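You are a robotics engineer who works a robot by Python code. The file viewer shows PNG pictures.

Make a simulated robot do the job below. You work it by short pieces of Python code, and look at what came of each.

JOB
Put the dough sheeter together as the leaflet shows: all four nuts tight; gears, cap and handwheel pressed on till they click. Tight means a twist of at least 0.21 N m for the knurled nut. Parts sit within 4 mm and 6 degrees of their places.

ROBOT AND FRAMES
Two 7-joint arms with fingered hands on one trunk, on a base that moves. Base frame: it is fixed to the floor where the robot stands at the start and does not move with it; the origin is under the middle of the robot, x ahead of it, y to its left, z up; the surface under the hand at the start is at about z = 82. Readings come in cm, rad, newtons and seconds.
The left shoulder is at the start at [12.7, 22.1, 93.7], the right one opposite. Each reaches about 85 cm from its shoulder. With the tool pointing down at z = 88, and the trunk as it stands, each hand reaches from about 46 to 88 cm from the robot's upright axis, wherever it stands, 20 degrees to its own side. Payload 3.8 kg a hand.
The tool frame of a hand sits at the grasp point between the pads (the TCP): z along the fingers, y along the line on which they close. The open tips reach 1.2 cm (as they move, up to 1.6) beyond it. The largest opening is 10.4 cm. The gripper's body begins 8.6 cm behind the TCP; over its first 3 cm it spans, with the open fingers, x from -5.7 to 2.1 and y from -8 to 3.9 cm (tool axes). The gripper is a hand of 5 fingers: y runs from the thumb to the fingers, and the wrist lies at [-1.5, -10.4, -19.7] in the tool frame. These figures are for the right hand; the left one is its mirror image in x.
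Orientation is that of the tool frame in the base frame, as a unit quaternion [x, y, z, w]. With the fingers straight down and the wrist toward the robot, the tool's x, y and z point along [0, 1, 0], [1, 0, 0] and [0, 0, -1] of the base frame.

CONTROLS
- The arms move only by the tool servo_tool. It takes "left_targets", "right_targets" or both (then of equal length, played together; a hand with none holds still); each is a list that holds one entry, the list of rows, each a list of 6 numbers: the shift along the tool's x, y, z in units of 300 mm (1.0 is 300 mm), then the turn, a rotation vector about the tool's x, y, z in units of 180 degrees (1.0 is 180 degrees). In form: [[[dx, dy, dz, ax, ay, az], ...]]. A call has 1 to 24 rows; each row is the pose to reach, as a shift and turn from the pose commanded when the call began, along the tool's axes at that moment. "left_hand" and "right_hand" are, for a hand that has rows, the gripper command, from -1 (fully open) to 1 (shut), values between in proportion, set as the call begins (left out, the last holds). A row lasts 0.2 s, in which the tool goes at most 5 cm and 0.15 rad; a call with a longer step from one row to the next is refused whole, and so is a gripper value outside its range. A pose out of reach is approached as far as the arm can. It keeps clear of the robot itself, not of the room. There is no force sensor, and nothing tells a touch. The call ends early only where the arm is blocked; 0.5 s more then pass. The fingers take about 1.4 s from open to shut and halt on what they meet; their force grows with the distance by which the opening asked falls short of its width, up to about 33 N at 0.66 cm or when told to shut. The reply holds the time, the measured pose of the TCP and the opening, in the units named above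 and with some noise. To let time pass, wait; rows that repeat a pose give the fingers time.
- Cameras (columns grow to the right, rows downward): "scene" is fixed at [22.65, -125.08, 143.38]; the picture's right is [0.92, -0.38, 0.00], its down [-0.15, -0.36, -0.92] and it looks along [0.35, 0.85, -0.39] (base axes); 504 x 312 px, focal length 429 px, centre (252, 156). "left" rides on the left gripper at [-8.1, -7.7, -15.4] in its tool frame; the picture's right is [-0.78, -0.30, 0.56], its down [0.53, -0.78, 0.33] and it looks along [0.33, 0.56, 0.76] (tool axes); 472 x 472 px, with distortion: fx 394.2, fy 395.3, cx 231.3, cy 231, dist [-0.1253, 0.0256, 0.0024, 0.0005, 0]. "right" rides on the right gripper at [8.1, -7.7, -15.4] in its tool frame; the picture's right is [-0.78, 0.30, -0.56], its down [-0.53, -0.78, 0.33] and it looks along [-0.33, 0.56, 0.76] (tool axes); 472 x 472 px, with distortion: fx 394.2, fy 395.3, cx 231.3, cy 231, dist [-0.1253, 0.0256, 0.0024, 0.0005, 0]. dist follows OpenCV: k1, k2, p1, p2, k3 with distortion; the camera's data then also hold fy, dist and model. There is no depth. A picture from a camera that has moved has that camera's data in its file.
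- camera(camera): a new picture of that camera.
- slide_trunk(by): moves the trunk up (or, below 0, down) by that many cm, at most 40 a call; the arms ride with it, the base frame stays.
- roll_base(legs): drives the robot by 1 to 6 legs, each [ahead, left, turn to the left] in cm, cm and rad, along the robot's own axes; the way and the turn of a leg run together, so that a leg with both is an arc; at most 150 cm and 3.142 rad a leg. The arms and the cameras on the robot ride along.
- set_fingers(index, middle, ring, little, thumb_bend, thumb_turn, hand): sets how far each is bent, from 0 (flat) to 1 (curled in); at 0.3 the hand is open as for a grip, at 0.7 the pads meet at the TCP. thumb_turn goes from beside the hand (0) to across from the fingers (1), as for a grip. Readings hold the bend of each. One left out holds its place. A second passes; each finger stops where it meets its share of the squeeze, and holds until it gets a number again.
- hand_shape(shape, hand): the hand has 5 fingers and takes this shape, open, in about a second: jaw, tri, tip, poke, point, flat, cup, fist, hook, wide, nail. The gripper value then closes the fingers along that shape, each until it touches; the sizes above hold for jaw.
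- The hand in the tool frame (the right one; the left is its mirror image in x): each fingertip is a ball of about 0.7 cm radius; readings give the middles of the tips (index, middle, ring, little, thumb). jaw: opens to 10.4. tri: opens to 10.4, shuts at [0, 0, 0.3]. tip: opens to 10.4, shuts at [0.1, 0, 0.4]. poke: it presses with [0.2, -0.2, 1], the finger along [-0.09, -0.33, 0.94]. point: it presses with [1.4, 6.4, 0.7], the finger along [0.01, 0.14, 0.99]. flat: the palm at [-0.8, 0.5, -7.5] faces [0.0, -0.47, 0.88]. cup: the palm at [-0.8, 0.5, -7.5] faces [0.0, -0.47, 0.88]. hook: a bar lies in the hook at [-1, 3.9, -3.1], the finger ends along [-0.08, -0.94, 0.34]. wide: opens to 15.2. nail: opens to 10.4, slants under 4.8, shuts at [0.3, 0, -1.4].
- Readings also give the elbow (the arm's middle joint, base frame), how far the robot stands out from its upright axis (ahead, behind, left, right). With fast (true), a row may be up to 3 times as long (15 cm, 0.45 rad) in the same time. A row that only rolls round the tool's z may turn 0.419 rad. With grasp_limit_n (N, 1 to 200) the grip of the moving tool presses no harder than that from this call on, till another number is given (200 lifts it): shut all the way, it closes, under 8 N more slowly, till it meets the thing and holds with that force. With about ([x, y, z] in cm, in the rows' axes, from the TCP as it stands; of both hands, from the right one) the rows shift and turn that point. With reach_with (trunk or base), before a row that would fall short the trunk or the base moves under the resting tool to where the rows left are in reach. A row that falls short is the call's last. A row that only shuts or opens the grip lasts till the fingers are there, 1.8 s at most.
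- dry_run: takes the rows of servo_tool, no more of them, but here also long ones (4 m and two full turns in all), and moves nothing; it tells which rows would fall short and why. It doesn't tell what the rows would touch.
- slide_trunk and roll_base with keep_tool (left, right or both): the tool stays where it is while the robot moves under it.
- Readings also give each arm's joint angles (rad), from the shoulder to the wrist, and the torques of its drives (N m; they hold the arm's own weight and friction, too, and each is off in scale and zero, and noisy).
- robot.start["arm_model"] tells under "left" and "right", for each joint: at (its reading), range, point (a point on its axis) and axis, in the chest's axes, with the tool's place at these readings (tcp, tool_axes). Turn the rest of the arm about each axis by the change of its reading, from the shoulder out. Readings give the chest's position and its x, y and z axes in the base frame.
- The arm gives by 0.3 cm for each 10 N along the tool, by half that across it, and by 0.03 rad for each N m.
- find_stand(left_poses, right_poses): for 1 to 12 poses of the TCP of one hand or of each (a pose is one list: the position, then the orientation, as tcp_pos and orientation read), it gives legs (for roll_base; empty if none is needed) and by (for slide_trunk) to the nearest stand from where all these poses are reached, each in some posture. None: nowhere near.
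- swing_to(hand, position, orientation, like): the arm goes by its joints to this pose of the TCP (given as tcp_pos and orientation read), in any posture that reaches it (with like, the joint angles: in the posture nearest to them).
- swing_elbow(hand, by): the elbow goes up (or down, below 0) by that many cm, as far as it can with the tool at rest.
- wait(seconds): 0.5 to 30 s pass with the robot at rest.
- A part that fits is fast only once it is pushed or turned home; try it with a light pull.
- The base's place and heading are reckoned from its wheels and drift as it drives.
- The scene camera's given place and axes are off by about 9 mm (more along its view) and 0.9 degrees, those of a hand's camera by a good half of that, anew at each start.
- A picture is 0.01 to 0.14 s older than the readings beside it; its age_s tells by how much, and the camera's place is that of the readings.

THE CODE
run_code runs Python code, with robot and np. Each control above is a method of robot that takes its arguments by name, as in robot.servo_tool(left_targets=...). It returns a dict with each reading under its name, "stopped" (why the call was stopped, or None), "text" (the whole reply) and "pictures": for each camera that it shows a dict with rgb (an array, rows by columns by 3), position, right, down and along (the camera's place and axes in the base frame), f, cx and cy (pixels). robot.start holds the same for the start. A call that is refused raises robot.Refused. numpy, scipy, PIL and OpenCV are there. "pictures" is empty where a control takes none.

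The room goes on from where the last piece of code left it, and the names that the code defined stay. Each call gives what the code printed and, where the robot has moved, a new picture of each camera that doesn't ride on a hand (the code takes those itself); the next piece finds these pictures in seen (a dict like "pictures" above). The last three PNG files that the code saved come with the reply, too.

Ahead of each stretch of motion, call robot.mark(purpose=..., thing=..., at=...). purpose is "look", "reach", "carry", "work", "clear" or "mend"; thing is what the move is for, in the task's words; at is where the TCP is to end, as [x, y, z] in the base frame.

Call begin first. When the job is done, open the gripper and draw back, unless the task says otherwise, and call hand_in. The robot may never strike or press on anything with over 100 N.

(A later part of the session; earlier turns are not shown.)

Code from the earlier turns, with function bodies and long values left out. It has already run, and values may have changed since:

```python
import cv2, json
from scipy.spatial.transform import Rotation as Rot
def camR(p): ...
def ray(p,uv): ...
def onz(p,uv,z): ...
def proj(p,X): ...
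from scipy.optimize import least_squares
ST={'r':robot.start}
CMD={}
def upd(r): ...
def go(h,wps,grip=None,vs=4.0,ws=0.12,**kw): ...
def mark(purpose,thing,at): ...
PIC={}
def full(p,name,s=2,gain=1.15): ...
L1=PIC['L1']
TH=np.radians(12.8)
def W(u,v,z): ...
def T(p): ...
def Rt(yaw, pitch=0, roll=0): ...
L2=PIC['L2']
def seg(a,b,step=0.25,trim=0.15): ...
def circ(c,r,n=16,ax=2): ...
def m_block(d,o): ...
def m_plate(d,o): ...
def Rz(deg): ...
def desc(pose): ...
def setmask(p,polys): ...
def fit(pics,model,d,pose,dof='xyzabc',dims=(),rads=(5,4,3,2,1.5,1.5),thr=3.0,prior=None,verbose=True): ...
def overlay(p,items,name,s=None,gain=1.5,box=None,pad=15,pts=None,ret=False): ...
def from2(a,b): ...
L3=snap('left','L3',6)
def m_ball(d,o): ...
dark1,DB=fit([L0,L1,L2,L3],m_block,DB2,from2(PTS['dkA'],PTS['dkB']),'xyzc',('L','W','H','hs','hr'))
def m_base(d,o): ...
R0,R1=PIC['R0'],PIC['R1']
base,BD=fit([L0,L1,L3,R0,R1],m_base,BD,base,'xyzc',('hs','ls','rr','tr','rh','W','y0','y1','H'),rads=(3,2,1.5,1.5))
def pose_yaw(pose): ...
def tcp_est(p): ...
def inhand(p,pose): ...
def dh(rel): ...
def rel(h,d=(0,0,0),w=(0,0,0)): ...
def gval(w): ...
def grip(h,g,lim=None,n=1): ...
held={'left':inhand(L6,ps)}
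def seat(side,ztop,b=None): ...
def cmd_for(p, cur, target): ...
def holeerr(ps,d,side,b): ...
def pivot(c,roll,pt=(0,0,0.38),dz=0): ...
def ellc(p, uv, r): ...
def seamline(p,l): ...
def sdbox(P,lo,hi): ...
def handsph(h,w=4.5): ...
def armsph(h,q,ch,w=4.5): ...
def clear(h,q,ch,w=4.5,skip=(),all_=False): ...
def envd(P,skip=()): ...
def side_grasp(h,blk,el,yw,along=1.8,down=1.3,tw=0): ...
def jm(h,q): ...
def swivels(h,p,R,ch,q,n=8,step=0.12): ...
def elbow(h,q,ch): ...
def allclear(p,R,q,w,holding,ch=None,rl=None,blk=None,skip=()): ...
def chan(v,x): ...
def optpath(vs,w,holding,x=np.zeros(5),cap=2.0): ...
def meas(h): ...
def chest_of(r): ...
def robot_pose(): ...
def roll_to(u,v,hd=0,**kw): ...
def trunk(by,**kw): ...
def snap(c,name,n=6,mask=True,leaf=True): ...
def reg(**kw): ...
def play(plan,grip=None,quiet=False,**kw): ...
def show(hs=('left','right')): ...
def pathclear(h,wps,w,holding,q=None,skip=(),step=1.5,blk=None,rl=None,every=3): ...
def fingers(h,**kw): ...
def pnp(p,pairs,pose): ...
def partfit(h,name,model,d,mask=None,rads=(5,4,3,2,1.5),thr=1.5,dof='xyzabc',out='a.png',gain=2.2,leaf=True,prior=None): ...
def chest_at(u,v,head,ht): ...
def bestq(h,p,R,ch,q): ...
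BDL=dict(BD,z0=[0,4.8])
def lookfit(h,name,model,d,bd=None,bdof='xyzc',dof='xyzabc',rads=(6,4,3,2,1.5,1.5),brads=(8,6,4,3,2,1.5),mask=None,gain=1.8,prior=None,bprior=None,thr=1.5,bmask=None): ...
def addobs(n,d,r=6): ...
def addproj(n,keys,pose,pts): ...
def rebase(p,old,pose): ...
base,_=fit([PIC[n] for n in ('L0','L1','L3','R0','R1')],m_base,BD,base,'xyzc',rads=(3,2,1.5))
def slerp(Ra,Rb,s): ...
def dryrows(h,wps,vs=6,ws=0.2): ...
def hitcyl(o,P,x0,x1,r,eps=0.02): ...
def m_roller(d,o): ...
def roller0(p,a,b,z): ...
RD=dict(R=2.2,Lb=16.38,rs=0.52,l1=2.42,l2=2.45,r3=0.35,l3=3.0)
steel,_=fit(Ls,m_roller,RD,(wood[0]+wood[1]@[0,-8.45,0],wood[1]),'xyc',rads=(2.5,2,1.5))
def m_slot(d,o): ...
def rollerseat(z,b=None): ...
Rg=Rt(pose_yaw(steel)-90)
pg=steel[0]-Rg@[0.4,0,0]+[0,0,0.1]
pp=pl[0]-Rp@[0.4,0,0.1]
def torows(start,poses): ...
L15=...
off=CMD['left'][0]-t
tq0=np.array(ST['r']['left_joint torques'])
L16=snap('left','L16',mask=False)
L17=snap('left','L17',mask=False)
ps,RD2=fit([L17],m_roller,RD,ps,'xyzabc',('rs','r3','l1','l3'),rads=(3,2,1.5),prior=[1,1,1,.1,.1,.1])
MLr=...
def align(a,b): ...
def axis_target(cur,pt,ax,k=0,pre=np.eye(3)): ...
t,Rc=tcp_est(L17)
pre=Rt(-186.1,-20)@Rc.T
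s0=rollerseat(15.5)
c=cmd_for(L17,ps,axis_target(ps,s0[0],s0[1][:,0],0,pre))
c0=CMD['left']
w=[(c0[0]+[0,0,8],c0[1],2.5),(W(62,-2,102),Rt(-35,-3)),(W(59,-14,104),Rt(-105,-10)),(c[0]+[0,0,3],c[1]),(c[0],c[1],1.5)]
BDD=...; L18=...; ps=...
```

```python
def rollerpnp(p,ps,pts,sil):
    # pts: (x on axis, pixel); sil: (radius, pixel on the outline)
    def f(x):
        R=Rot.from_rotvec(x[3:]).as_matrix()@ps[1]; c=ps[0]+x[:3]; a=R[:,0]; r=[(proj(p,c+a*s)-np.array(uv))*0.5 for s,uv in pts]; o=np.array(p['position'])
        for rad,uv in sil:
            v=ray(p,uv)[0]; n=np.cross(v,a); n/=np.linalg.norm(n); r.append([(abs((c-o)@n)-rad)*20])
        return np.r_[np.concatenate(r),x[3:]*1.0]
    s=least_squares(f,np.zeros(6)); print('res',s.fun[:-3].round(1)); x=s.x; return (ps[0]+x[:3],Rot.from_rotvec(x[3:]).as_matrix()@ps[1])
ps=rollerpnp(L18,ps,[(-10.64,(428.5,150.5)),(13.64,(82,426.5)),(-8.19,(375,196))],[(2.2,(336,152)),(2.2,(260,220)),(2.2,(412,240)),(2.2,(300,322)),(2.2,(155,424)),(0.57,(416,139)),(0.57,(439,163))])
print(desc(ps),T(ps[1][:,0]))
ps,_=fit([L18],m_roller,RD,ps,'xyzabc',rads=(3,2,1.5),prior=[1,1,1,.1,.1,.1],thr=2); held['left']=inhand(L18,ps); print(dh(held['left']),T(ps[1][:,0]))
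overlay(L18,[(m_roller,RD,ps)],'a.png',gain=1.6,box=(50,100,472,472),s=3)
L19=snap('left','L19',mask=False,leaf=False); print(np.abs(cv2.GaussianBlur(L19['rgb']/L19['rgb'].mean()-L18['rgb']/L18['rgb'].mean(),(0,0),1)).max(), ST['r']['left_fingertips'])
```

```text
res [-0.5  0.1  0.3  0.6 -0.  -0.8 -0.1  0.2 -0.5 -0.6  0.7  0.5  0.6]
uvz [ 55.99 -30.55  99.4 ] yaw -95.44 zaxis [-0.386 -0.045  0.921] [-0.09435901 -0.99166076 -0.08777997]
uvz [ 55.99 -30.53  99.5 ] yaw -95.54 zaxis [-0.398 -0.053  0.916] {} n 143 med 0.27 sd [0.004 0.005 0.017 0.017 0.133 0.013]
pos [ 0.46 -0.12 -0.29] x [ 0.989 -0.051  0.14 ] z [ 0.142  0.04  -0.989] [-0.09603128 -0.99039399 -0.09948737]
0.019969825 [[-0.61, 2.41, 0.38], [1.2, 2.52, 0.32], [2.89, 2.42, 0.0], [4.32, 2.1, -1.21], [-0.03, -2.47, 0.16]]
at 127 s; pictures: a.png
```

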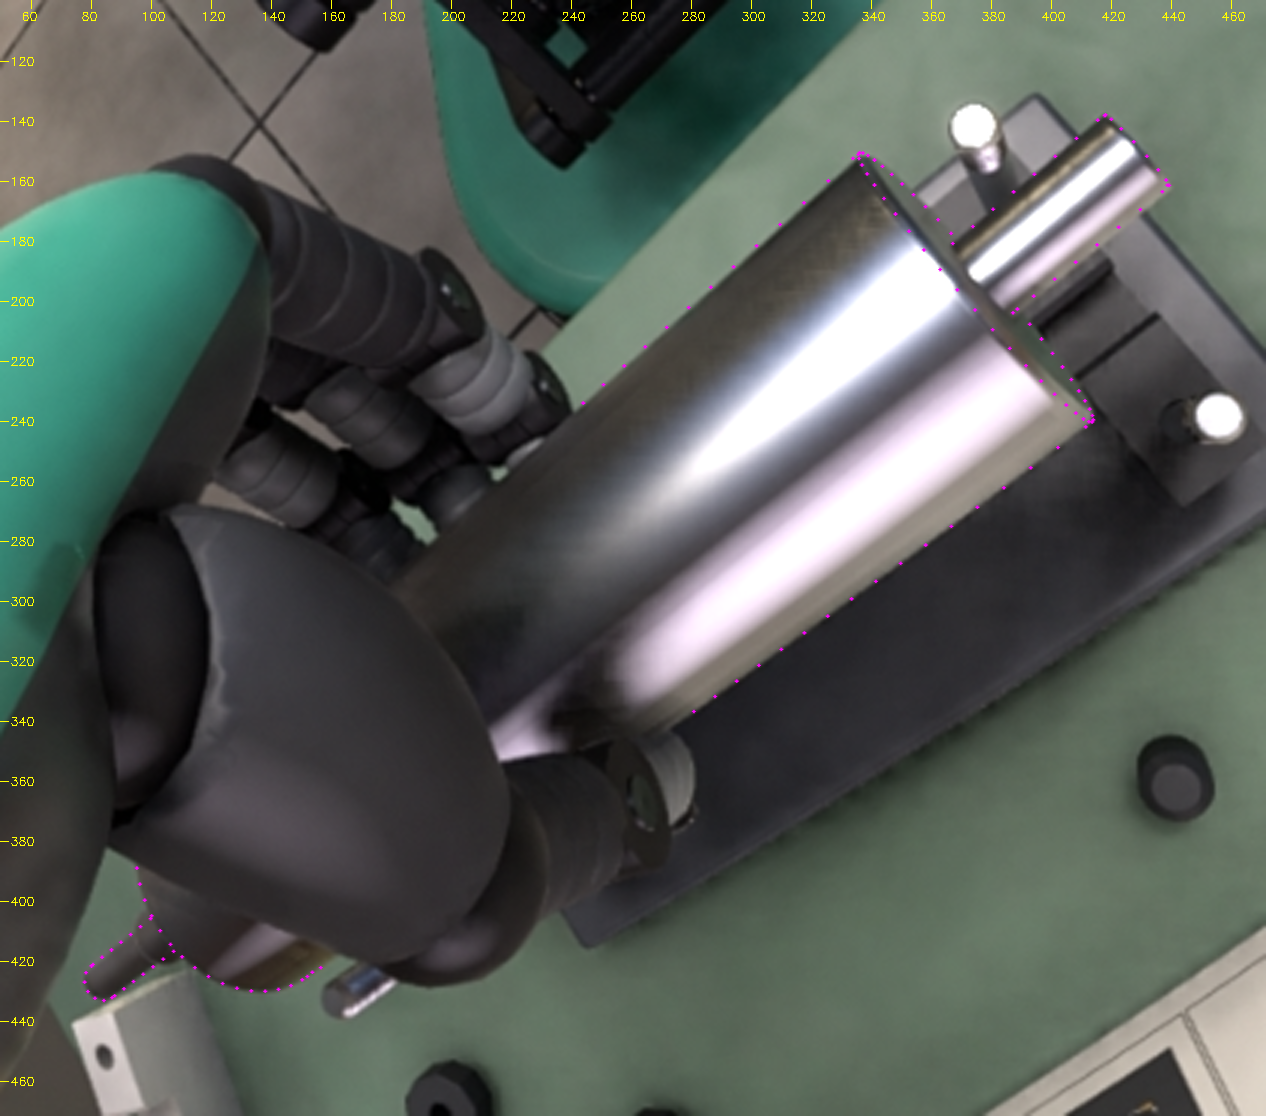

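```python
L18['obs'].update(tLB=ellc(L18,(374,141.5),7),tLA=ellc(L18,(455.5,238),7))
old=(np.array(L18['position']),camR(L18)); reg(nshow=1); ps=rebase(L18,old,ps); held['left']=inhand(L18,ps)
q=dict(L18); q['mask']=L18['q']['mask']; b,_=fit([q],m_base,BDD,base,'xyzc',rads=(4,3,2,1.5)); b,_=fit([q],m_base,BDD,base,'xyz',rads=(4,3,2,1.5))
def rollerr(ps,b):
    return np.array([b[1].T@(ps[0]+ps[1][:,0]*s-b[0]) for s in (-8.19,8.19)]).round(2)
print(rollerr(ps,b))
s0=rollerseat(8.0,b); c=cmd_for(L18,ps,axis_target(ps,s0[0],s0[1][:,0])); 
go('left',[(c[0]+[0,0,3.5],c[1],1.5),(c[0],c[1],1.2)])
L20,ps,b=lookfit('left','L20',m_roller,RD,BDD,bdof='xyz',mask=MLr,prior=[1,1,1,.1,.1,.1],gain=1.4,rads=(8,6,4,3,2,1.5),thr=2,brads=(4,3,2,1.5)); print(rollerr(ps,b))
```

```text
cam cost 247 n 839 tips [-0.1 -0.1 -0.4  0.1 -0.2 -0.3 -0.4 -0.3  0.5 -0.   0.1  0.2  0.3  0.5
  0.5  0.8]
left [-0.32  0.16  0.67] [ 0.34 -0.05  0.38] sd [0.03 0.03 0.04] [0.05 0.04 0.04]
right [ 0.06 -0.2   1.38] [-0.45  0.25 -0.04] sd [0.04 0.04 0.05] [0.04 0.05 0.05]
stands {1: [0.0, 0.0, 0.0], 2: [-0.053, -0.014, 0.003], 3: [-0.099, -0.296, -0.002]}
  L18 2 med 0.10 max 0.3 [-0.05  0.02 -0.  ] [0.01 0.01 0.01]
uvz [ 56.11 -30.35  83.5 ] yaw -6.39 zaxis [0. 0. 1.] {} n 175 med 0.22 sd [0.006 0.005 0.014 0.001]
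uvz [ 56.12 -30.35  83.49] yaw -6.12 zaxis [0. 0. 1.] {} n 175 med 0.42 sd [0.006 0.007 0.018]
[[-0.29  8.01 16.79]
 [-0.12 -8.29 15.16]]
left uvz [ 56.14 -30.13  90.97] d [-0.06 -0.1   0.09] drot [ 0.1 -0.2  0. ] yaw -189.2 z [ 0.33 -0.17 -0.93] w 3.02 q [ 1.69  0.13 -1.56  1.28  1.84 -1.62 -2.13] elb [ 45.   0. 113.] t 129.1
L20 leaf pts 0
uvz [ 56.21 -30.37  91.49] yaw -95.69 zaxis [-0.393  0.036  0.919] {} n 141 med 0.26 sd [0.004 0.005 0.017 0.016 0.133 0.001]
 in hand pos [ 0.43 -0.05 -0.32] x [ 0.988 -0.054  0.142] z [ 0.145  0.047 -0.988] shift 0.01
uvz [ 56.15 -30.25  83.34] yaw -6.12 zaxis [0. 0. 1.] {} n 162 med 0.22 sd [0.005 0.003 0.015]
[[ 0.01  8.08  8.18]
 [ 0.13 -8.3   8.13]]
at 129 s; pictures: scene, a.png, b.png
```

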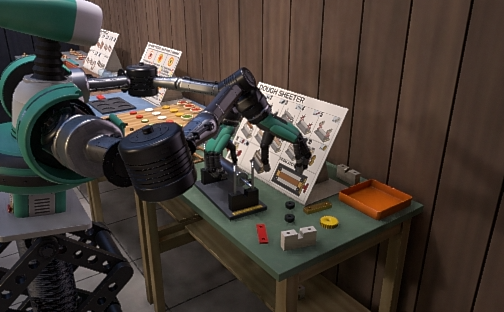

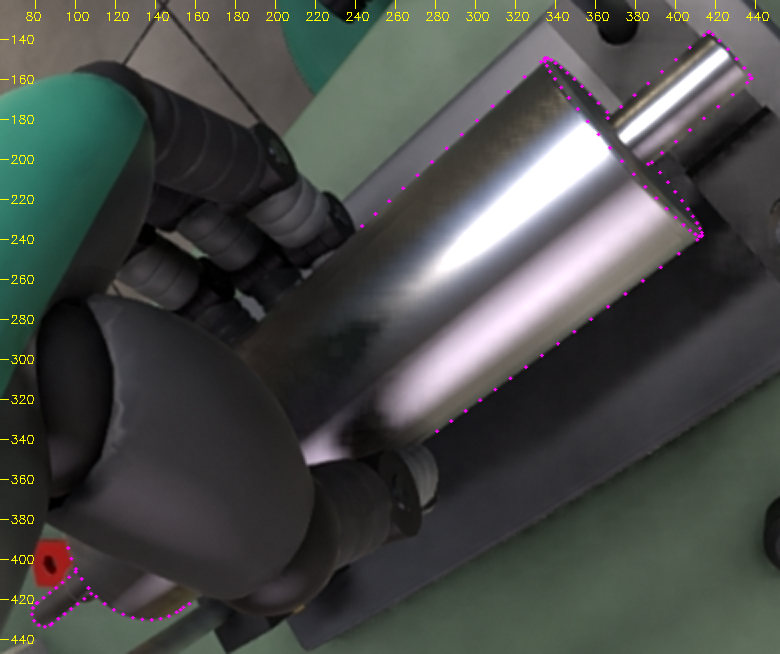

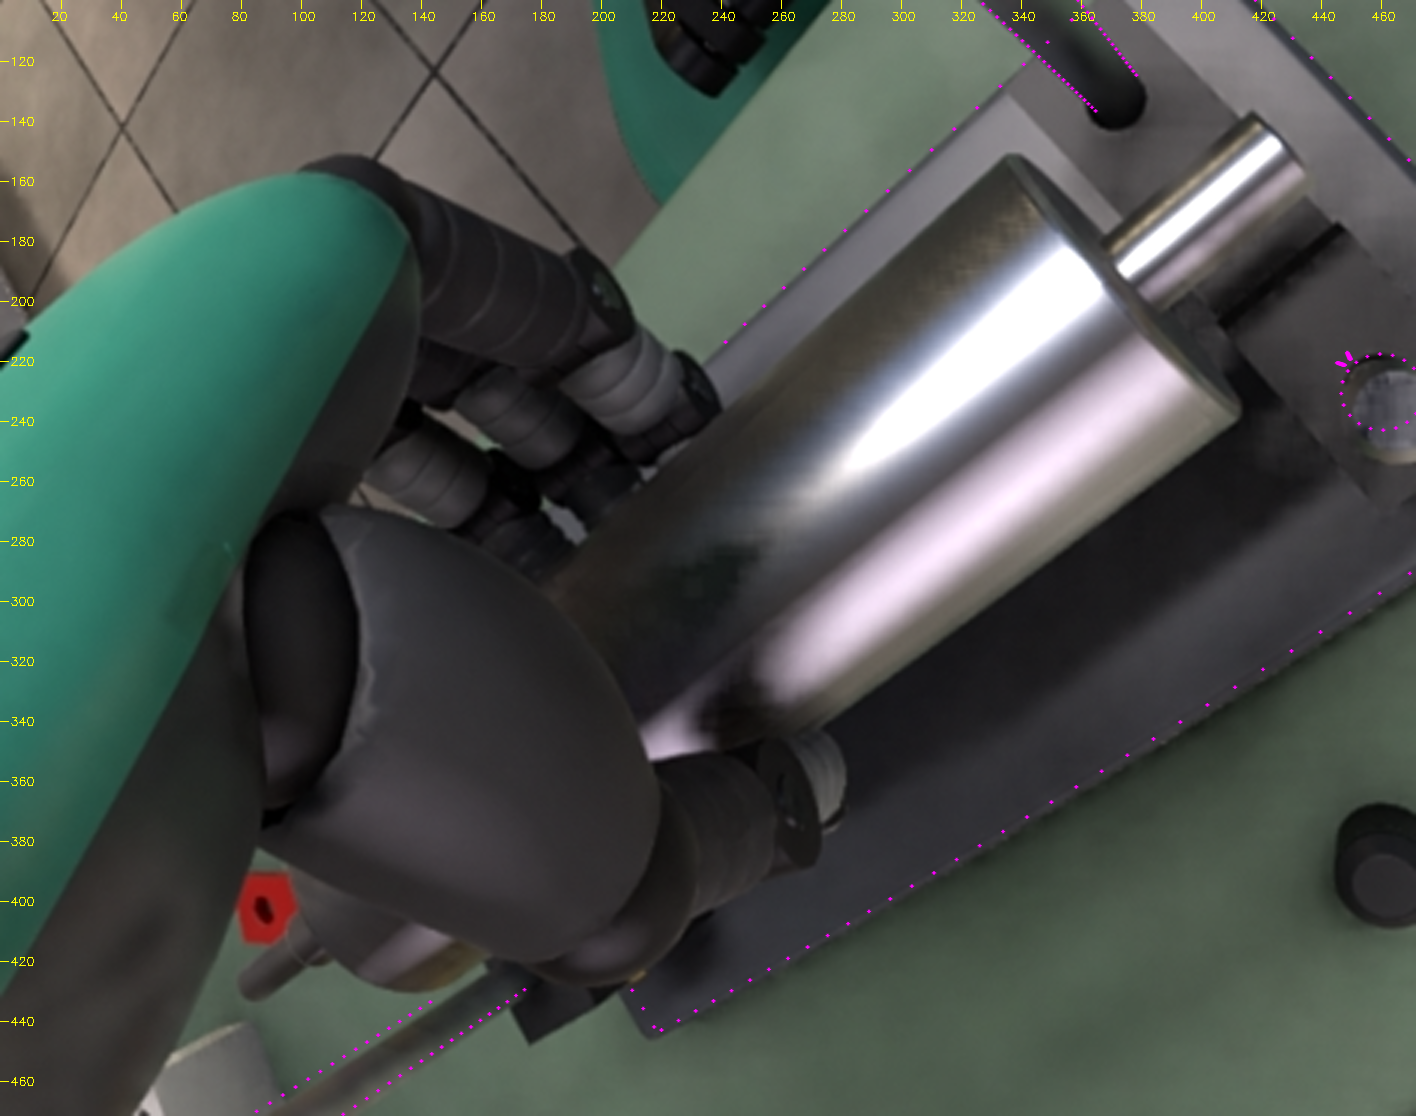

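```python
q=dict(L20); q['mask']=L20['q']['mask']
for dof in ('xyz','xyzc','xyzabc'):
    b2,_=fit([q],m_base,dict(BDD,plate=False),b,dof,rads=(12,9,6,4,3,2)); print(rollerr(ps,b2).tolist())
b3,d3=fit([q],m_base,BDD,b2,'xyzabc',('W','y0','y1'),rads=(6,4,3,2)); print(rollerr(ps,b3).tolist())
b4,d4=fit([dict(L18,mask=L18['q']['mask'])],m_base,BDD,base,'xyzabc',('W','y0','y1'),rads=(6,4,3,2))
q2=dict(q); q2['rgb']=255*(np.clip(q['rgb'],0,255)/255)**0.6
overlay(q2,[(m_base,d3,b3),(m_block,DB,seat(1,4.8,b3))],'a.png',gain=1.3,box=(280,0,472,300),s=4)
print(T(L20['position']))
```

```text
uvz [ 56.23 -30.26  83.5 ] yaw -6.12 zaxis [0. 0. 1.] {} n 184 med 0.20 sd [0.003 0.002 0.012]
[[-0.08, 8.08, 8.02], [0.05, -8.3, 7.96]]
uvz [ 56.24 -30.26  83.49] yaw -6.03 zaxis [0. 0. 1.] {} n 182 med 0.19 sd [0.004 0.002 0.012 0.   ]
[[-0.08, 8.08, 8.02], [0.02, -8.3, 7.97]]
uvz [ 56.12 -30.24  83.57] yaw -5.99 zaxis [ 0.015 -0.002  1.   ] {} n 179 med 0.15 sd [0.012 0.009 0.015 0.001 0.001 0.   ]
[[-0.07, 8.08, 7.94], [0.02, -8.3, 7.89]]
uvz [ 56.23 -30.26  83.54] yaw -6.03 zaxis [0.003 0.    1.   ] {'W': 11.924, 'y0': -12.497, 'y1': 12.486} n 249 med 0.20 sd [0.005 0.008 0.028 0.001 0.001 0.001 0.019 0.054 0.011]
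[[-0.09, 8.08, 7.98], [0.01, -8.3, 7.92]]
uvz [ 56.11 -30.3   83.55] yaw -6.34 zaxis [ 0.001 -0.003  1.   ] {'W': 11.875, 'y0': -12.469, 'y1': 12.408} n 178 med 0.22 sd [0.011 0.031 0.021 0.002 0.001 0.001 0.029 0.063 0.038]
[ 59.67666786 -21.11198351 106.8676048 ]
at 129 s; pictures: a.png
```

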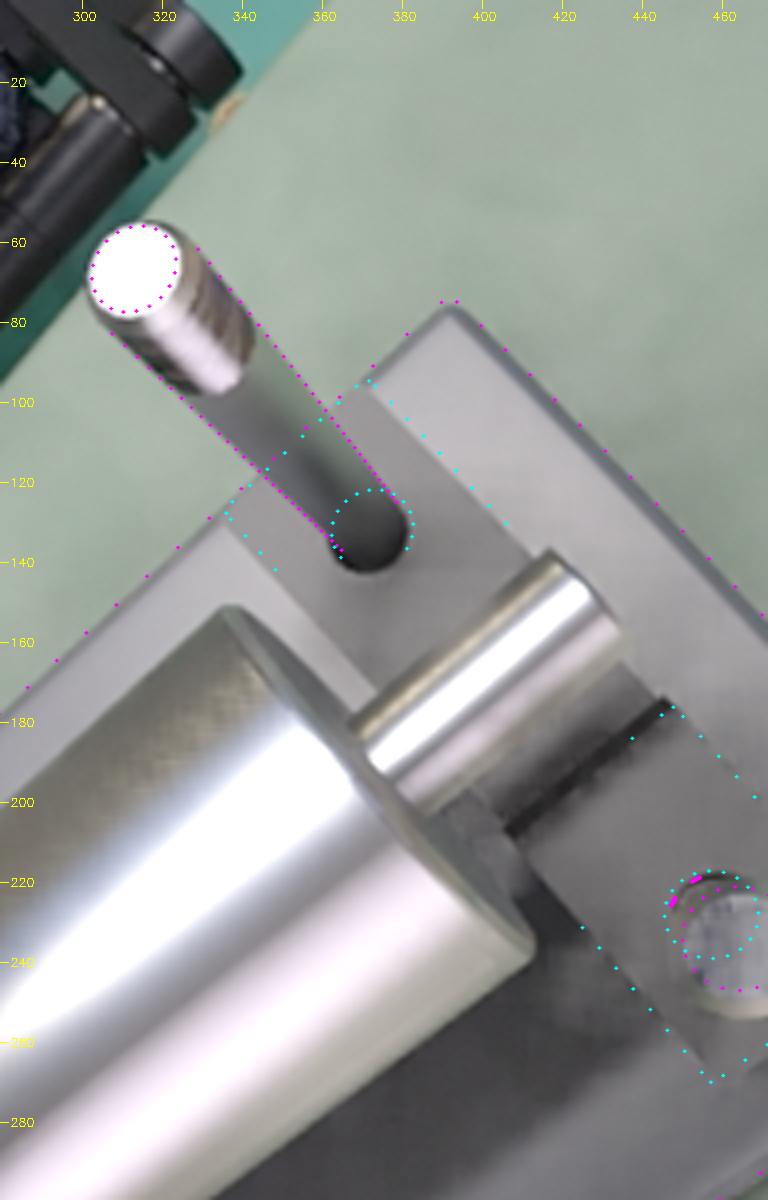

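```python
for d_ in (BD,BDD,BDL): d_.update(y0=-12.48,y1=12.48,W=11.92)
b=b3 if False else fit([q],m_base,BDD,b2,'xyzc',rads=(4,3,2,1.5))[0]; b=(b[0],Rz(pose_yaw(b)+np.degrees(TH)))
s0=rollerseat(7.3,b); c=cmd_for(L20,ps,axis_target(ps,s0[0],s0[1][:,0]))
go('left',[(c[0],c[1],0.5),(c[0]-[0,0,1.6],c[1],0.5)])
L21,ps,b=lookfit('left','L21',m_roller,RD,BDD,bdof='xyzc',mask=MLr,prior=[1,1,1,.1,.1,.1],gain=1.4,rads=(8,6,4,3,2,1.5),thr=2,brads=(10,8,6,4,3,2,1.5)); print(rollerr(ps,b))
```

```text
uvz [ 56.12 -30.24  83.54] yaw -5.99 zaxis [ 0.015 -0.002  1.   ] {} n 220 med 0.17 sd [0.004 0.002 0.015 0.   ]
left uvz [ 56.1  -29.98  88.65] d [-0.03 -0.08  0.03] drot [-0.2  0.2  0. ] yaw -189.4 z [ 0.32 -0.18 -0.93] w 3.02 q [ 1.65  0.13 -1.57  1.28  1.82 -1.6  -2.15] elb [ 45.   0. 112.] t 130.7
L21 leaf pts 0
uvz [ 56.11 -30.27  89.07] yaw -96.83 zaxis [-0.38   0.04   0.924] {} n 140 med 0.34 sd [0.005 0.005 0.018 0.015 0.135 0.001]
 in hand pos [ 0.42 -0.04 -0.32] x [ 0.988 -0.041  0.148] z [ 0.15   0.036 -0.988] shift 0.02
uvz [ 56.19 -30.31  83.29] yaw -5.95 zaxis [0. 0. 1.] {} n 224 med 0.20 sd [0.004 0.002 0.009 0.   ]
[[ 0.04  8.22  5.83]
 [-0.21 -8.16  5.74]]
at 131 s; pictures: scene, a.png, b.png
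```

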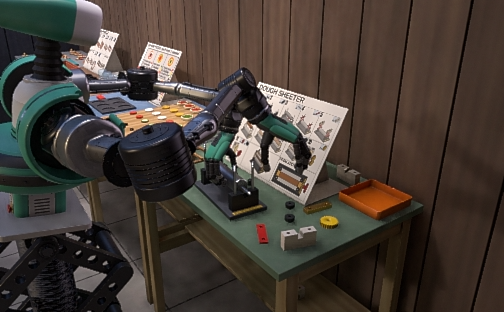

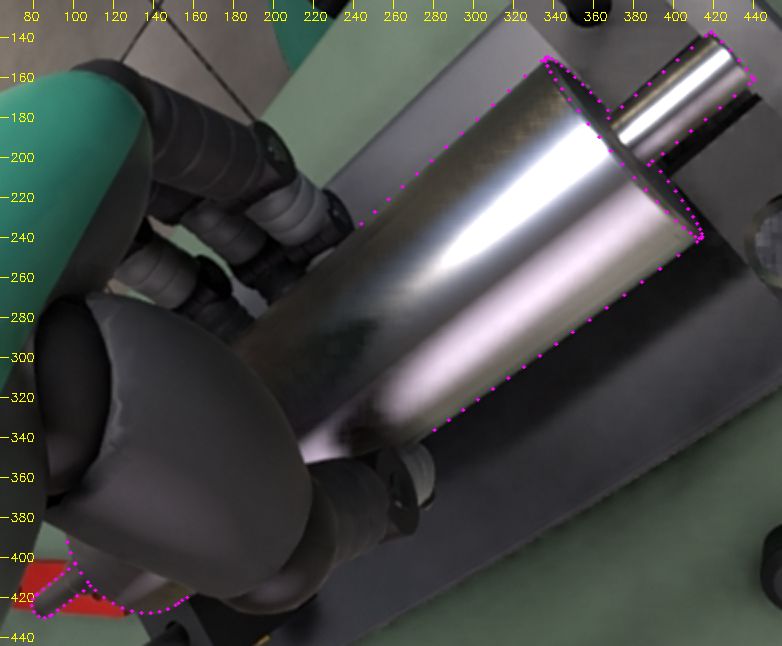

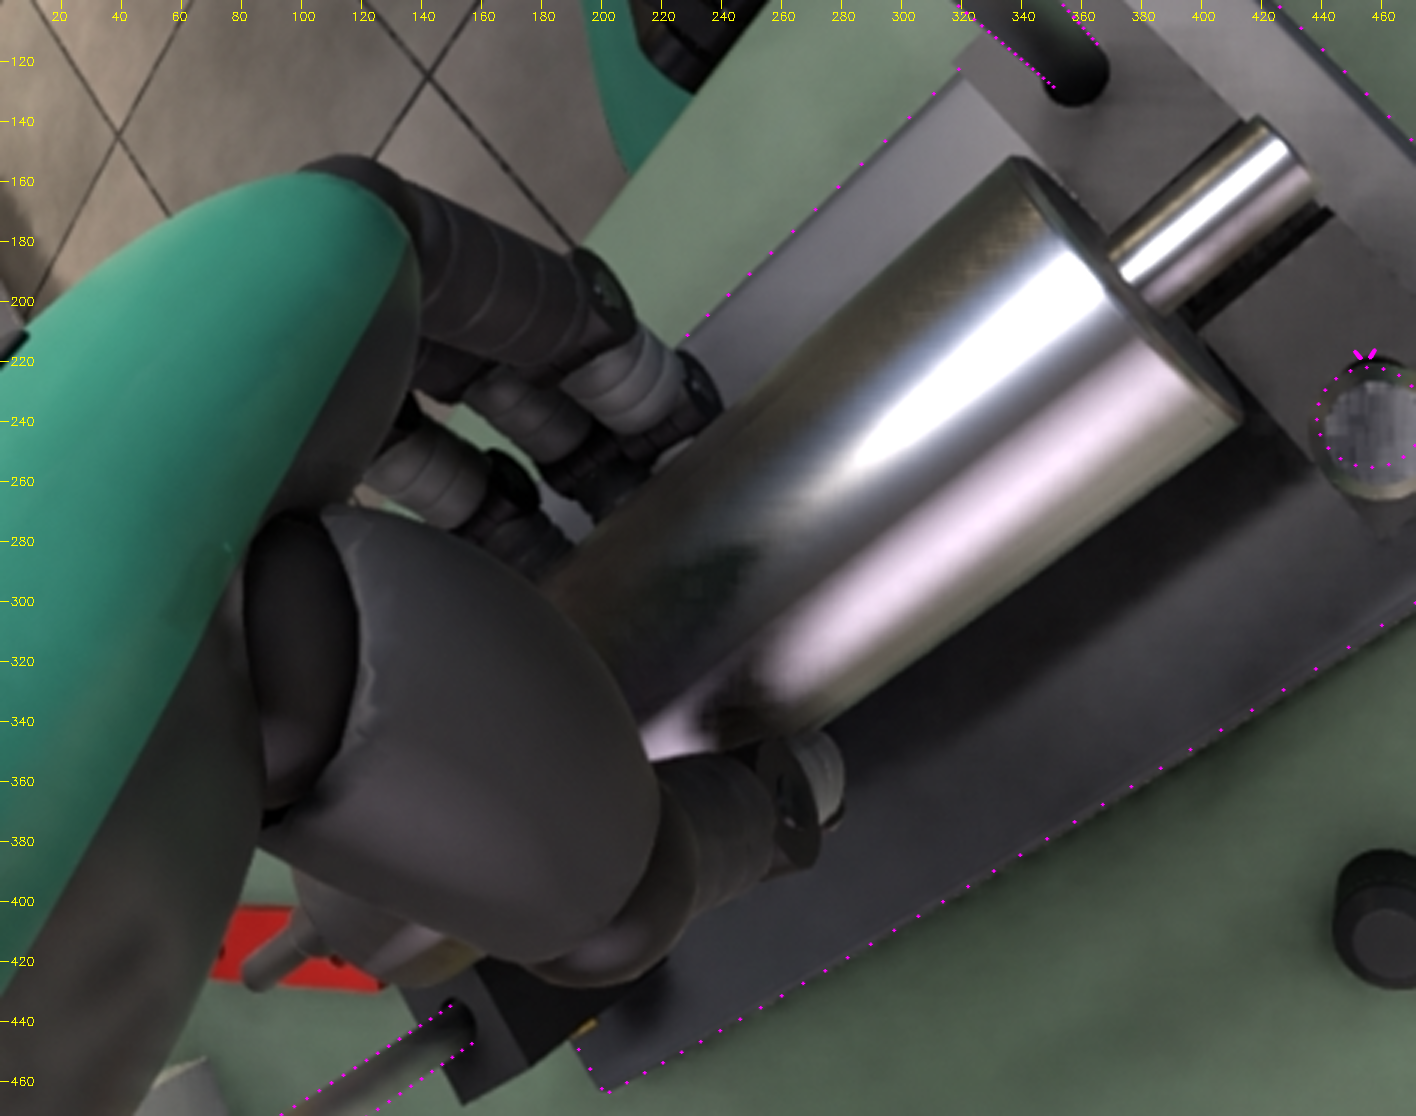

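```python
b=(np.r_[b[0][:2],83.42],b[1]); s0=rollerseat(5.3,b); c=cmd_for(L21,ps,axis_target(ps,s0[0],s0[1][:,0]))
go('left',[(c[0],c[1],0.4),(c[0]-[0,0,1.3],c[1],0.35)])
L22,ps,b2=lookfit('left','L22',m_roller,RD,BDD,bdof='xyzc',mask=MLr,prior=[1,1,1,.1,.1,.1],gain=1.4,rads=(8,6,4,3,2,1.5),thr=2,brads=(10,8,6,4,3,2,1.5)); print(rollerr(ps,b),rollerr(ps,b2))
```

```text
left uvz [ 56.22 -29.83  87.25] d [0.02 0.11 0.28] drot [0.2 0.4 0. ] yaw -188.5 z [ 0.32 -0.17 -0.93] w 3.01 q [ 1.62  0.13 -1.58  1.28  1.79 -1.57 -2.15] elb [ 45.   0. 111.] t 132.1
L22 leaf pts 0
uvz [ 56.23 -30.24  87.52] yaw -95.93 zaxis [-0.396  0.039  0.918] {} n 135 med 0.23 sd [0.005 0.006 0.018 0.006 0.047 0.001]
 in hand pos [ 0.47 -0.03 -0.27] x [ 0.989 -0.042  0.145] z [ 0.147  0.053 -0.988] shift 0.07
uvz [ 56.23 -30.27  83.3 ] yaw -5.92 zaxis [0. 0. 1.] {} n 209 med 0.28 sd [0.003 0.003 0.007 0.   ]
[[ 0.03  8.27  4.12]
 [ 0.03 -8.11  4.09]] [[-0.01  8.22  4.24]
 [-0.01 -8.16  4.2 ]]
at 132 s; pictures: scene, a.png, b.png
```

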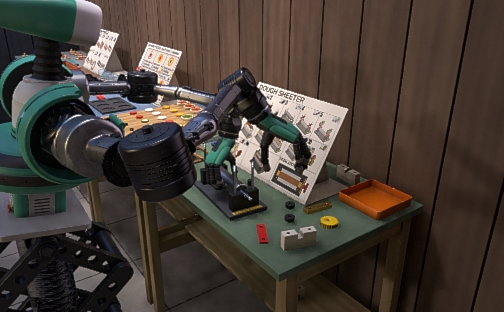

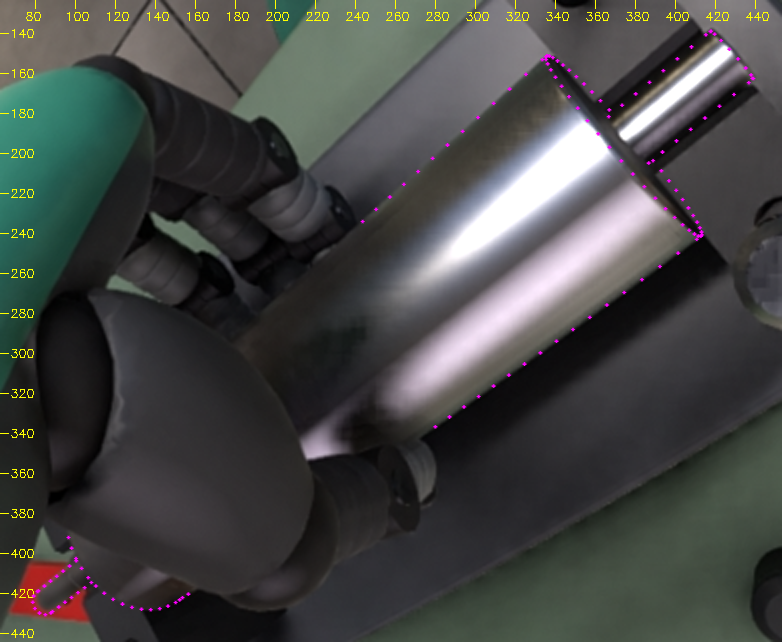

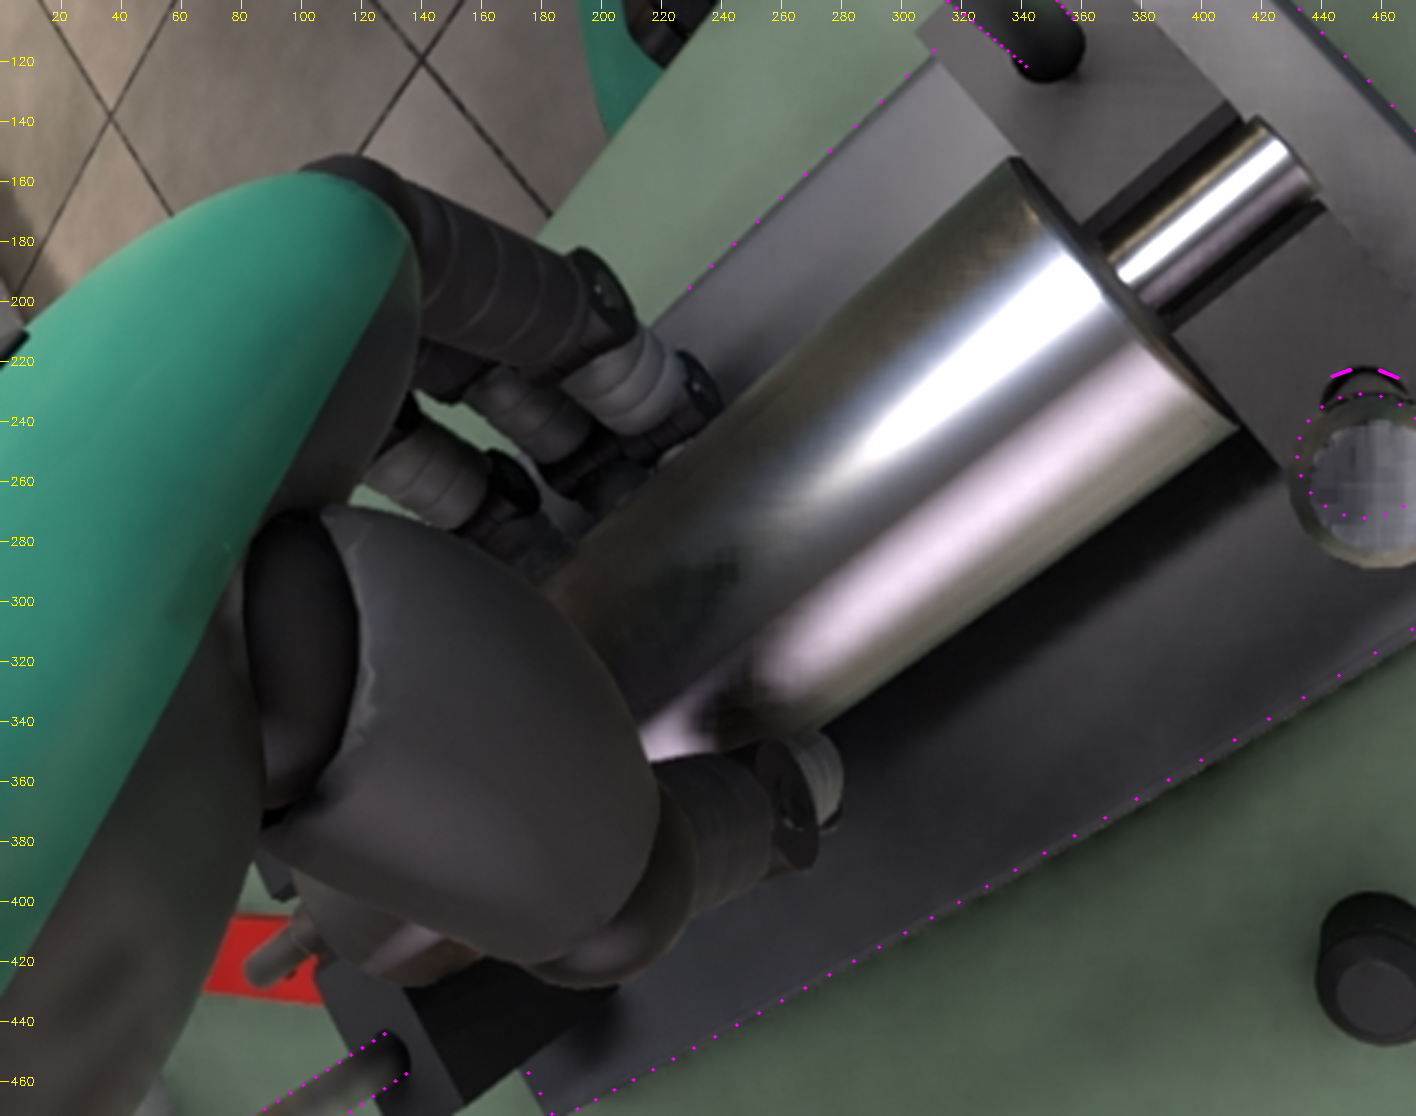

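```python
def plate0(p,a,b,z): return from2(onz(p,a,z),onz(p,b,z))
SD=dict(L=8.4,W=2.2,H=0.3,hs=5.6,hr=0.5)
R15=PIC['R15']; R16=PIC['R16']
shim2,SD2=fit([R0,R1,R16],m_plate,SD,plate0(R1,(154,330),(180,357),82.45),'xyzc',('L','W','H','hr'))
overlay(R15,[(m_plate,SD2,shim2)],'a.png',gain=1.3)
shim1,SD1=fit([L1,L3],m_plate,SD2,plate0(L1,(254,370),(281,379),82.45),'xyzc',())
brass2,BRD=fit([R0,R1,PIC['R2'],R16],m_plate,dict(SD,H=0.8),plate0(R1,(191.5,204),(182,231),83),'xyzc',('L','W','H','hr'))
overlay(R16,[(m_plate,BRD,brass2)],'b.png',gain=1.3)
brass1,_=fit([L1],m_plate,BRD,plate0(L1,(220,319),(235,342),brass2[0][2]),'xyc')
TD=dict(L=21.4,W=2.0,H=0.4,hs=19.0,hr=0.5,n=50)
bar1,TD1=fit([L1,L2,PIC['L14']],m_plate,TD,plate0(L2,(218.5,248.5),(248,332),82.5),'xyzc',('L','W','H','hr','hs'))
bar2,_=fit([L1,L2],m_plate,TD1,plate0(L2,(195.5,251.5),(220,331),82.5),'xyzc')
overlay(L2,[(m_plate,TD1,bar1),(m_plate,TD1,bar2)],'c.png',gain=1.3)
```

```text
uvz [ 51.97 -52.1   82.48] yaw 58.62 zaxis [0. 0. 1.] {'L': 8.374, 'W': 2.128, 'H': 0.574, 'hr': 0.458} n 287 med 0.13 sd [0.005 0.009 0.023 0.002 0.021 0.011 0.033 0.008]
uvz [60.49 22.49 82.46] yaw 39.24 zaxis [0. 0. 1.] {} n 216 med 0.15 sd [0.011 0.022 0.023 0.003]
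uvz [ 72.47 -51.18  83.14] yaw -8.36 zaxis [0. 0. 1.] {'L': 8.435, 'W': 2.152, 'H': 0.005, 'hr': 0.443} n 384 med 0.07 sd 0
uvz [71.84 24.39 83.14] yaw 3.03 zaxis [0. 0. 1.] {} n 102 med 0.10 sd [0.027 0.013 0.005]
uvz [82.8  14.22 83.03] yaw 0.09 zaxis [0. 0. 1.] {'L': 21.473, 'W': 2.157, 'H': -0.001, 'hr': 0.396, 'hs': 19.014} n 562 med 0.16 sd [0.036 0.036 0.066 0.001 0.038 0.014 0.028 0.012 0.045]
uvz [85.83 19.94 83.12] yaw -0.14 zaxis [0. 0. 1.] {} n 302 med 0.16 sd [0.046 0.052 0.083 0.002]
at 132 s; pictures: a.png, b.png, c.png
```

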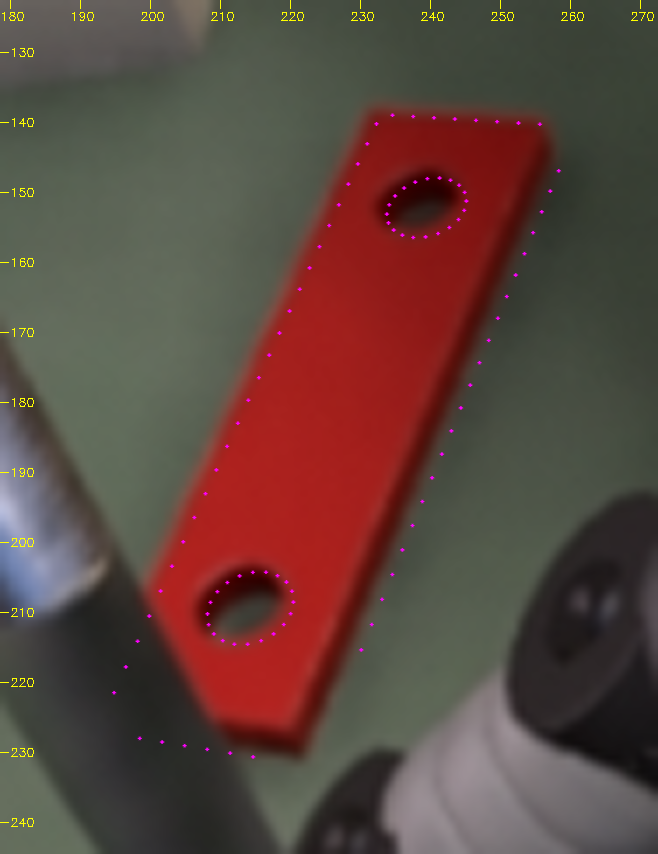

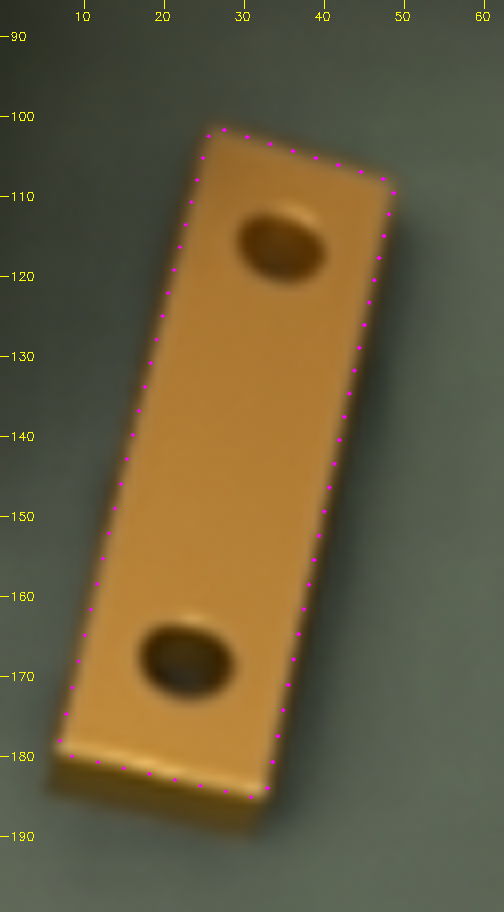

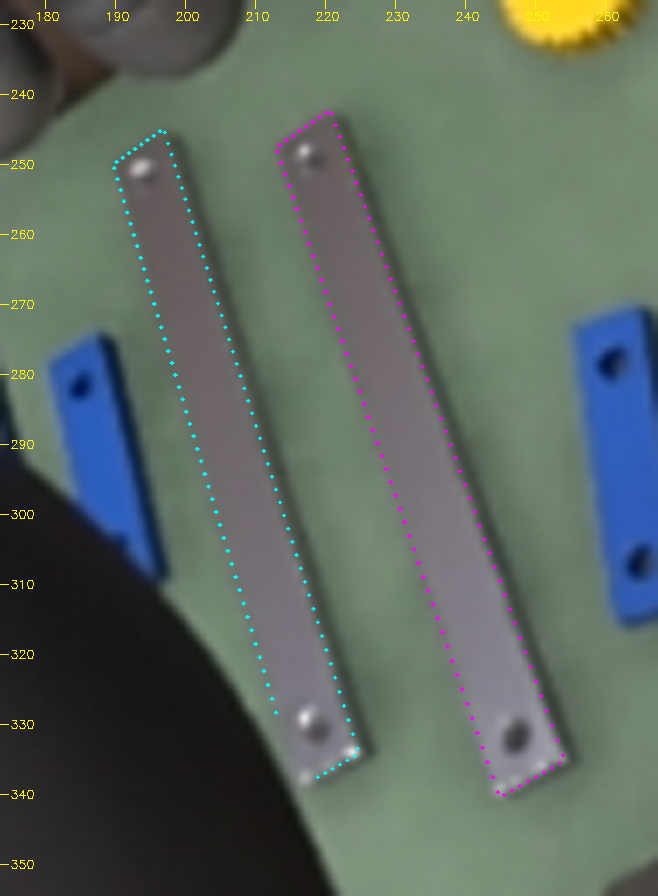

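```python
def m_top(d,o):
    L,Wd,hs,hr=[d[k] for k in ('L','W','hs','hr')]; n=d.get('n',26)
    E=np.vstack([seg((-L/2,s*Wd/2,0),(L/2,s*Wd/2,0),n) for s in (-1,1)]+[seg((s*L/2,-Wd/2,0),(s*L/2,Wd/2,0),9) for s in (-1,1)]+[circ((s*hs/2,0,0),hr,20) for s in (-1,1)])
    return E,np.ones(len(E),bool)
SD=dict(L=8.4,W=2.2,H=0.4,hs=5.6,hr=0.46); BRD=dict(SD,H=1.0); TD=dict(L=21.5,W=2.2,H=0.9,hs=19.0,hr=0.46,n=50)
shim1,_=fit([L1,L3],m_top,SD,shim1,'xyzc'); shim2,_=fit([R0,R1,R16],m_top,SD,shim2,'xyzc')
Rg=Rt(pose_yaw(shim1)-90); ph=shim1[0]+[0,0,9.5]; c=CMD['left']
w=[(c[0]+[0,0,4],c[1],2),(c[0]+[0,0,13],c[1]),(W(58,-10,104),Rt(-125,-8)),(W(60,12,100),Rt(-66)),(ph,Rg)]
if dryrows('left',w):
    mark('clear','steel roller',c[0]+[0,0,13])
    grip('left',gval(6.4))
    go('left',w[:2])
    L23=snap('left','L23',mask=False); full(L23,'a.png',2,1.4)
    mark('reach','red shim',shim1[0])
    go('left',w[2:],ws=0.13)
    r=upd(robot.hand_shape(shape='nail',hand='left')); print(r['left_fingertips'],r['left_bend'],r['left_gripper_width'])
    L24=snap('left','L24',mask=False); full(L24,'b.png',2,1.4)
```

```text
uvz [60.5  22.49 82.43] yaw 39.25 zaxis [0. 0. 1.] {} n 219 med 0.12 sd [0.01  0.021 0.022 0.003]
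uvz [ 51.96 -52.1   82.45] yaw 58.51 zaxis [0. 0. 1.] {} n 290 med 0.20 sd [0.007 0.01  0.021 0.002]
dry 19 ok
left uvz [ 56.2  -29.85  87.08] d [-0.    0.09  0.11] drot [0.2 0.4 0.1] yaw -188.4 z [ 0.32 -0.17 -0.93] w 6.45 q [ 1.62  0.13 -1.58  1.28  1.79 -1.57 -2.15] elb [ 45.   0. 111.] t 133.5
[[-0.62, 3.89, 0.42], [1.1, 3.84, 0.43], [2.78, 3.92, 0.06], [4.26, 4.11, -1.29], [0.07, -3.99, 0.3]] [0.45, 0.45, 0.45, 0.46, 0.46, 0.99]
left uvz [ 55.88 -30.   100.29] d [-0.32 -0.06  0.32] drot [-0.1  0.  -0. ] yaw -188.4 z [ 0.32 -0.18 -0.93] w 6.45 q [ 1.83  0.12 -1.47  1.25  1.96 -1.76 -2.09] elb [ 45.  -0. 117.] t 135.1
L23 leaf pts 0
left uvz [60.25 22.56 92.38] d [-0.25  0.07  0.45] drot [0.  0.  0.2] yaw -50.6 z [ 0.  0. -1.] w 6.45 q [ 1.52  1.52 -1.42  1.49  2.09 -1.12 -0.98] elb [ 22.  30. 114.] t 139.9
[[-0.1, 5.76, 0.16], [0.84, -0.41, -4.15], [2.5, -0.61, -5.4], [3.72, -0.97, -5.85], [0.05, -5.91, 0.11]] [0.3, 0.9, 0.94, 0.94, 0.16, 1.0] 10.0
L24 leaf pts 0
at 141 s; pictures: scene, a.png, b.png
```

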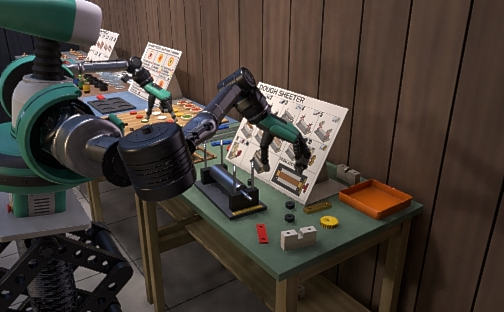

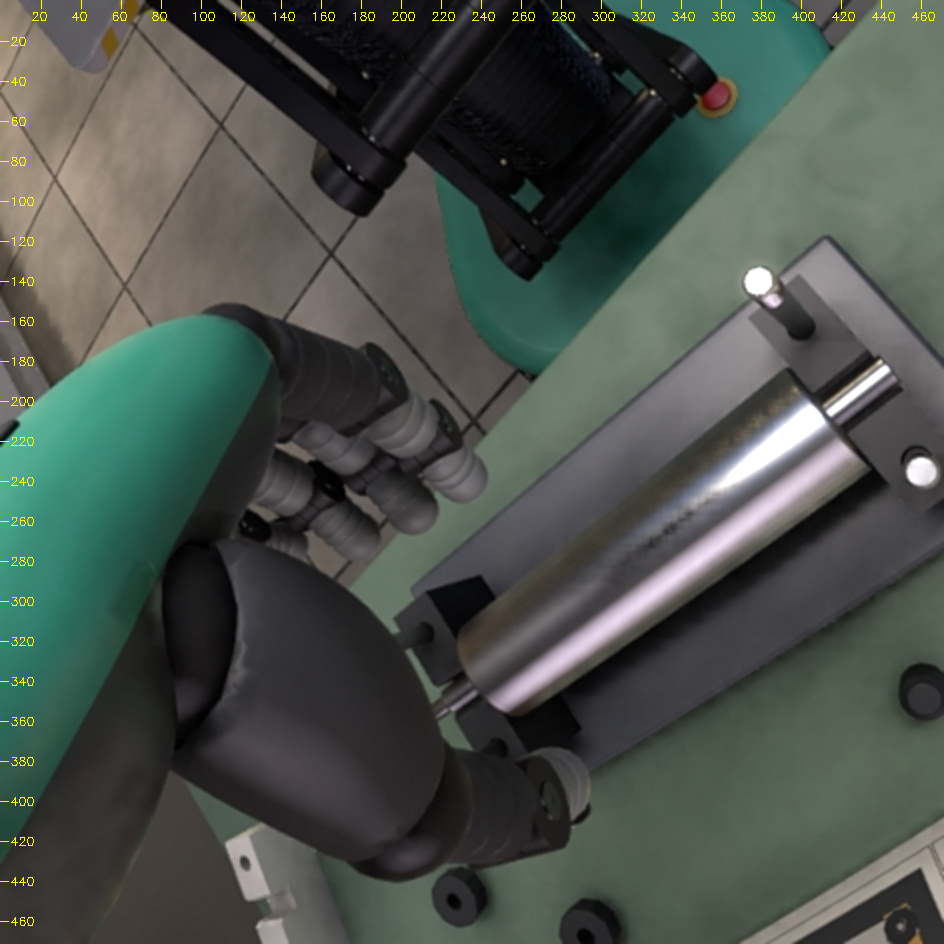

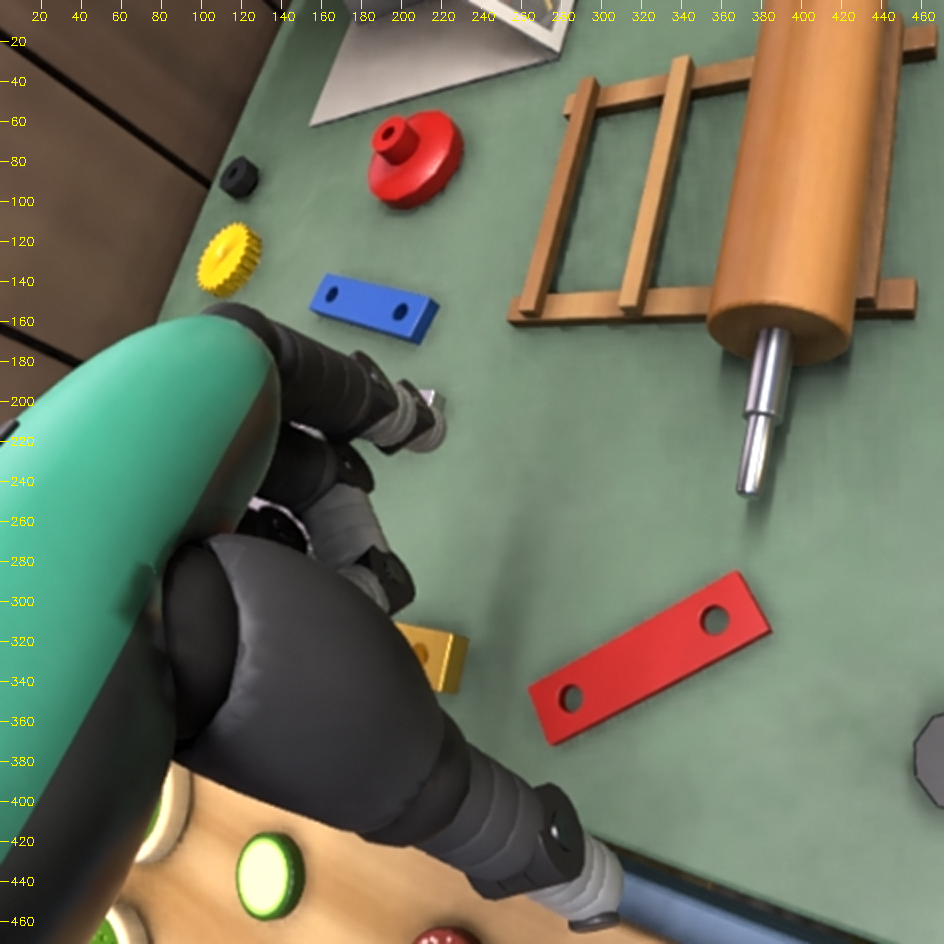

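```python
shim1,_=fit([L24],m_top,SD,shim1,'xyzc'); t,Rc=tcp_est(L24); off=CMD['left'][0]-t; print(T(off).round(2))
Rg=Rt(pose_yaw(shim1)-90)
go('left',[(shim1[0]+[0,0,3.2]+off*[1,1,0.5],Rg)],grip=gval(3.2),vs=1.2)
print(ST['r']['left_fingertips'],ST['r']['left_bend'])
L25=snap('left','L25',mask=False,leaf=False); full(L25,'a.png',2,1.4)
ps,_=fit([L25],m_top,SD,shim1,'xyzc'); print(dh(inhand(L25,ps)))
t,Rc=tcp_est(L25); overlay(L25,[(m_top,SD,ps)]+[(m_ball,dict(r=0.7),(t+Rc@np.array(x),np.eye(3))) for x in ST['r']['left_fingertips']],'b.png',gain=1.6)
```

```text
uvz [60.5  22.4  82.39] yaw 39.14 zaxis [0. 0. 1.] {} n 110 med 0.09 sd [0.015 0.005 0.035 0.002]
[ 0.26 -0.18 -0.39]
left uvz [60.64 22.23 85.57] d [-0.12  0.01  0.18] drot [0.  0.  0.3] yaw -50.6 z [ 0.  0. -1.] w 3.28 q [ 1.4   1.46 -1.47  1.44  2.14 -0.97 -1.08] elb [ 23.  30. 113.] t 142.5
[[-0.25, 1.97, -1.4], [0.91, -0.34, -4.79], [2.5, -0.74, -5.68], [3.65, -0.83, -6.24], [-0.22, -2.4, -1.52]] [0.71, 0.93, 0.95, 0.96, 0.48, 1.0]
uvz [60.55 22.41 82.45] yaw 39.18 zaxis [0. 0. 1.] {} n 97 med 0.19 sd [0.014 0.006 0.026 0.002]
pos [-0.09 -0.36  3.07] x [1.    0.004 0.001] z [ 0.001 -0.001 -1.   ]
at 143 s; pictures: scene, a.png, b.png
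```

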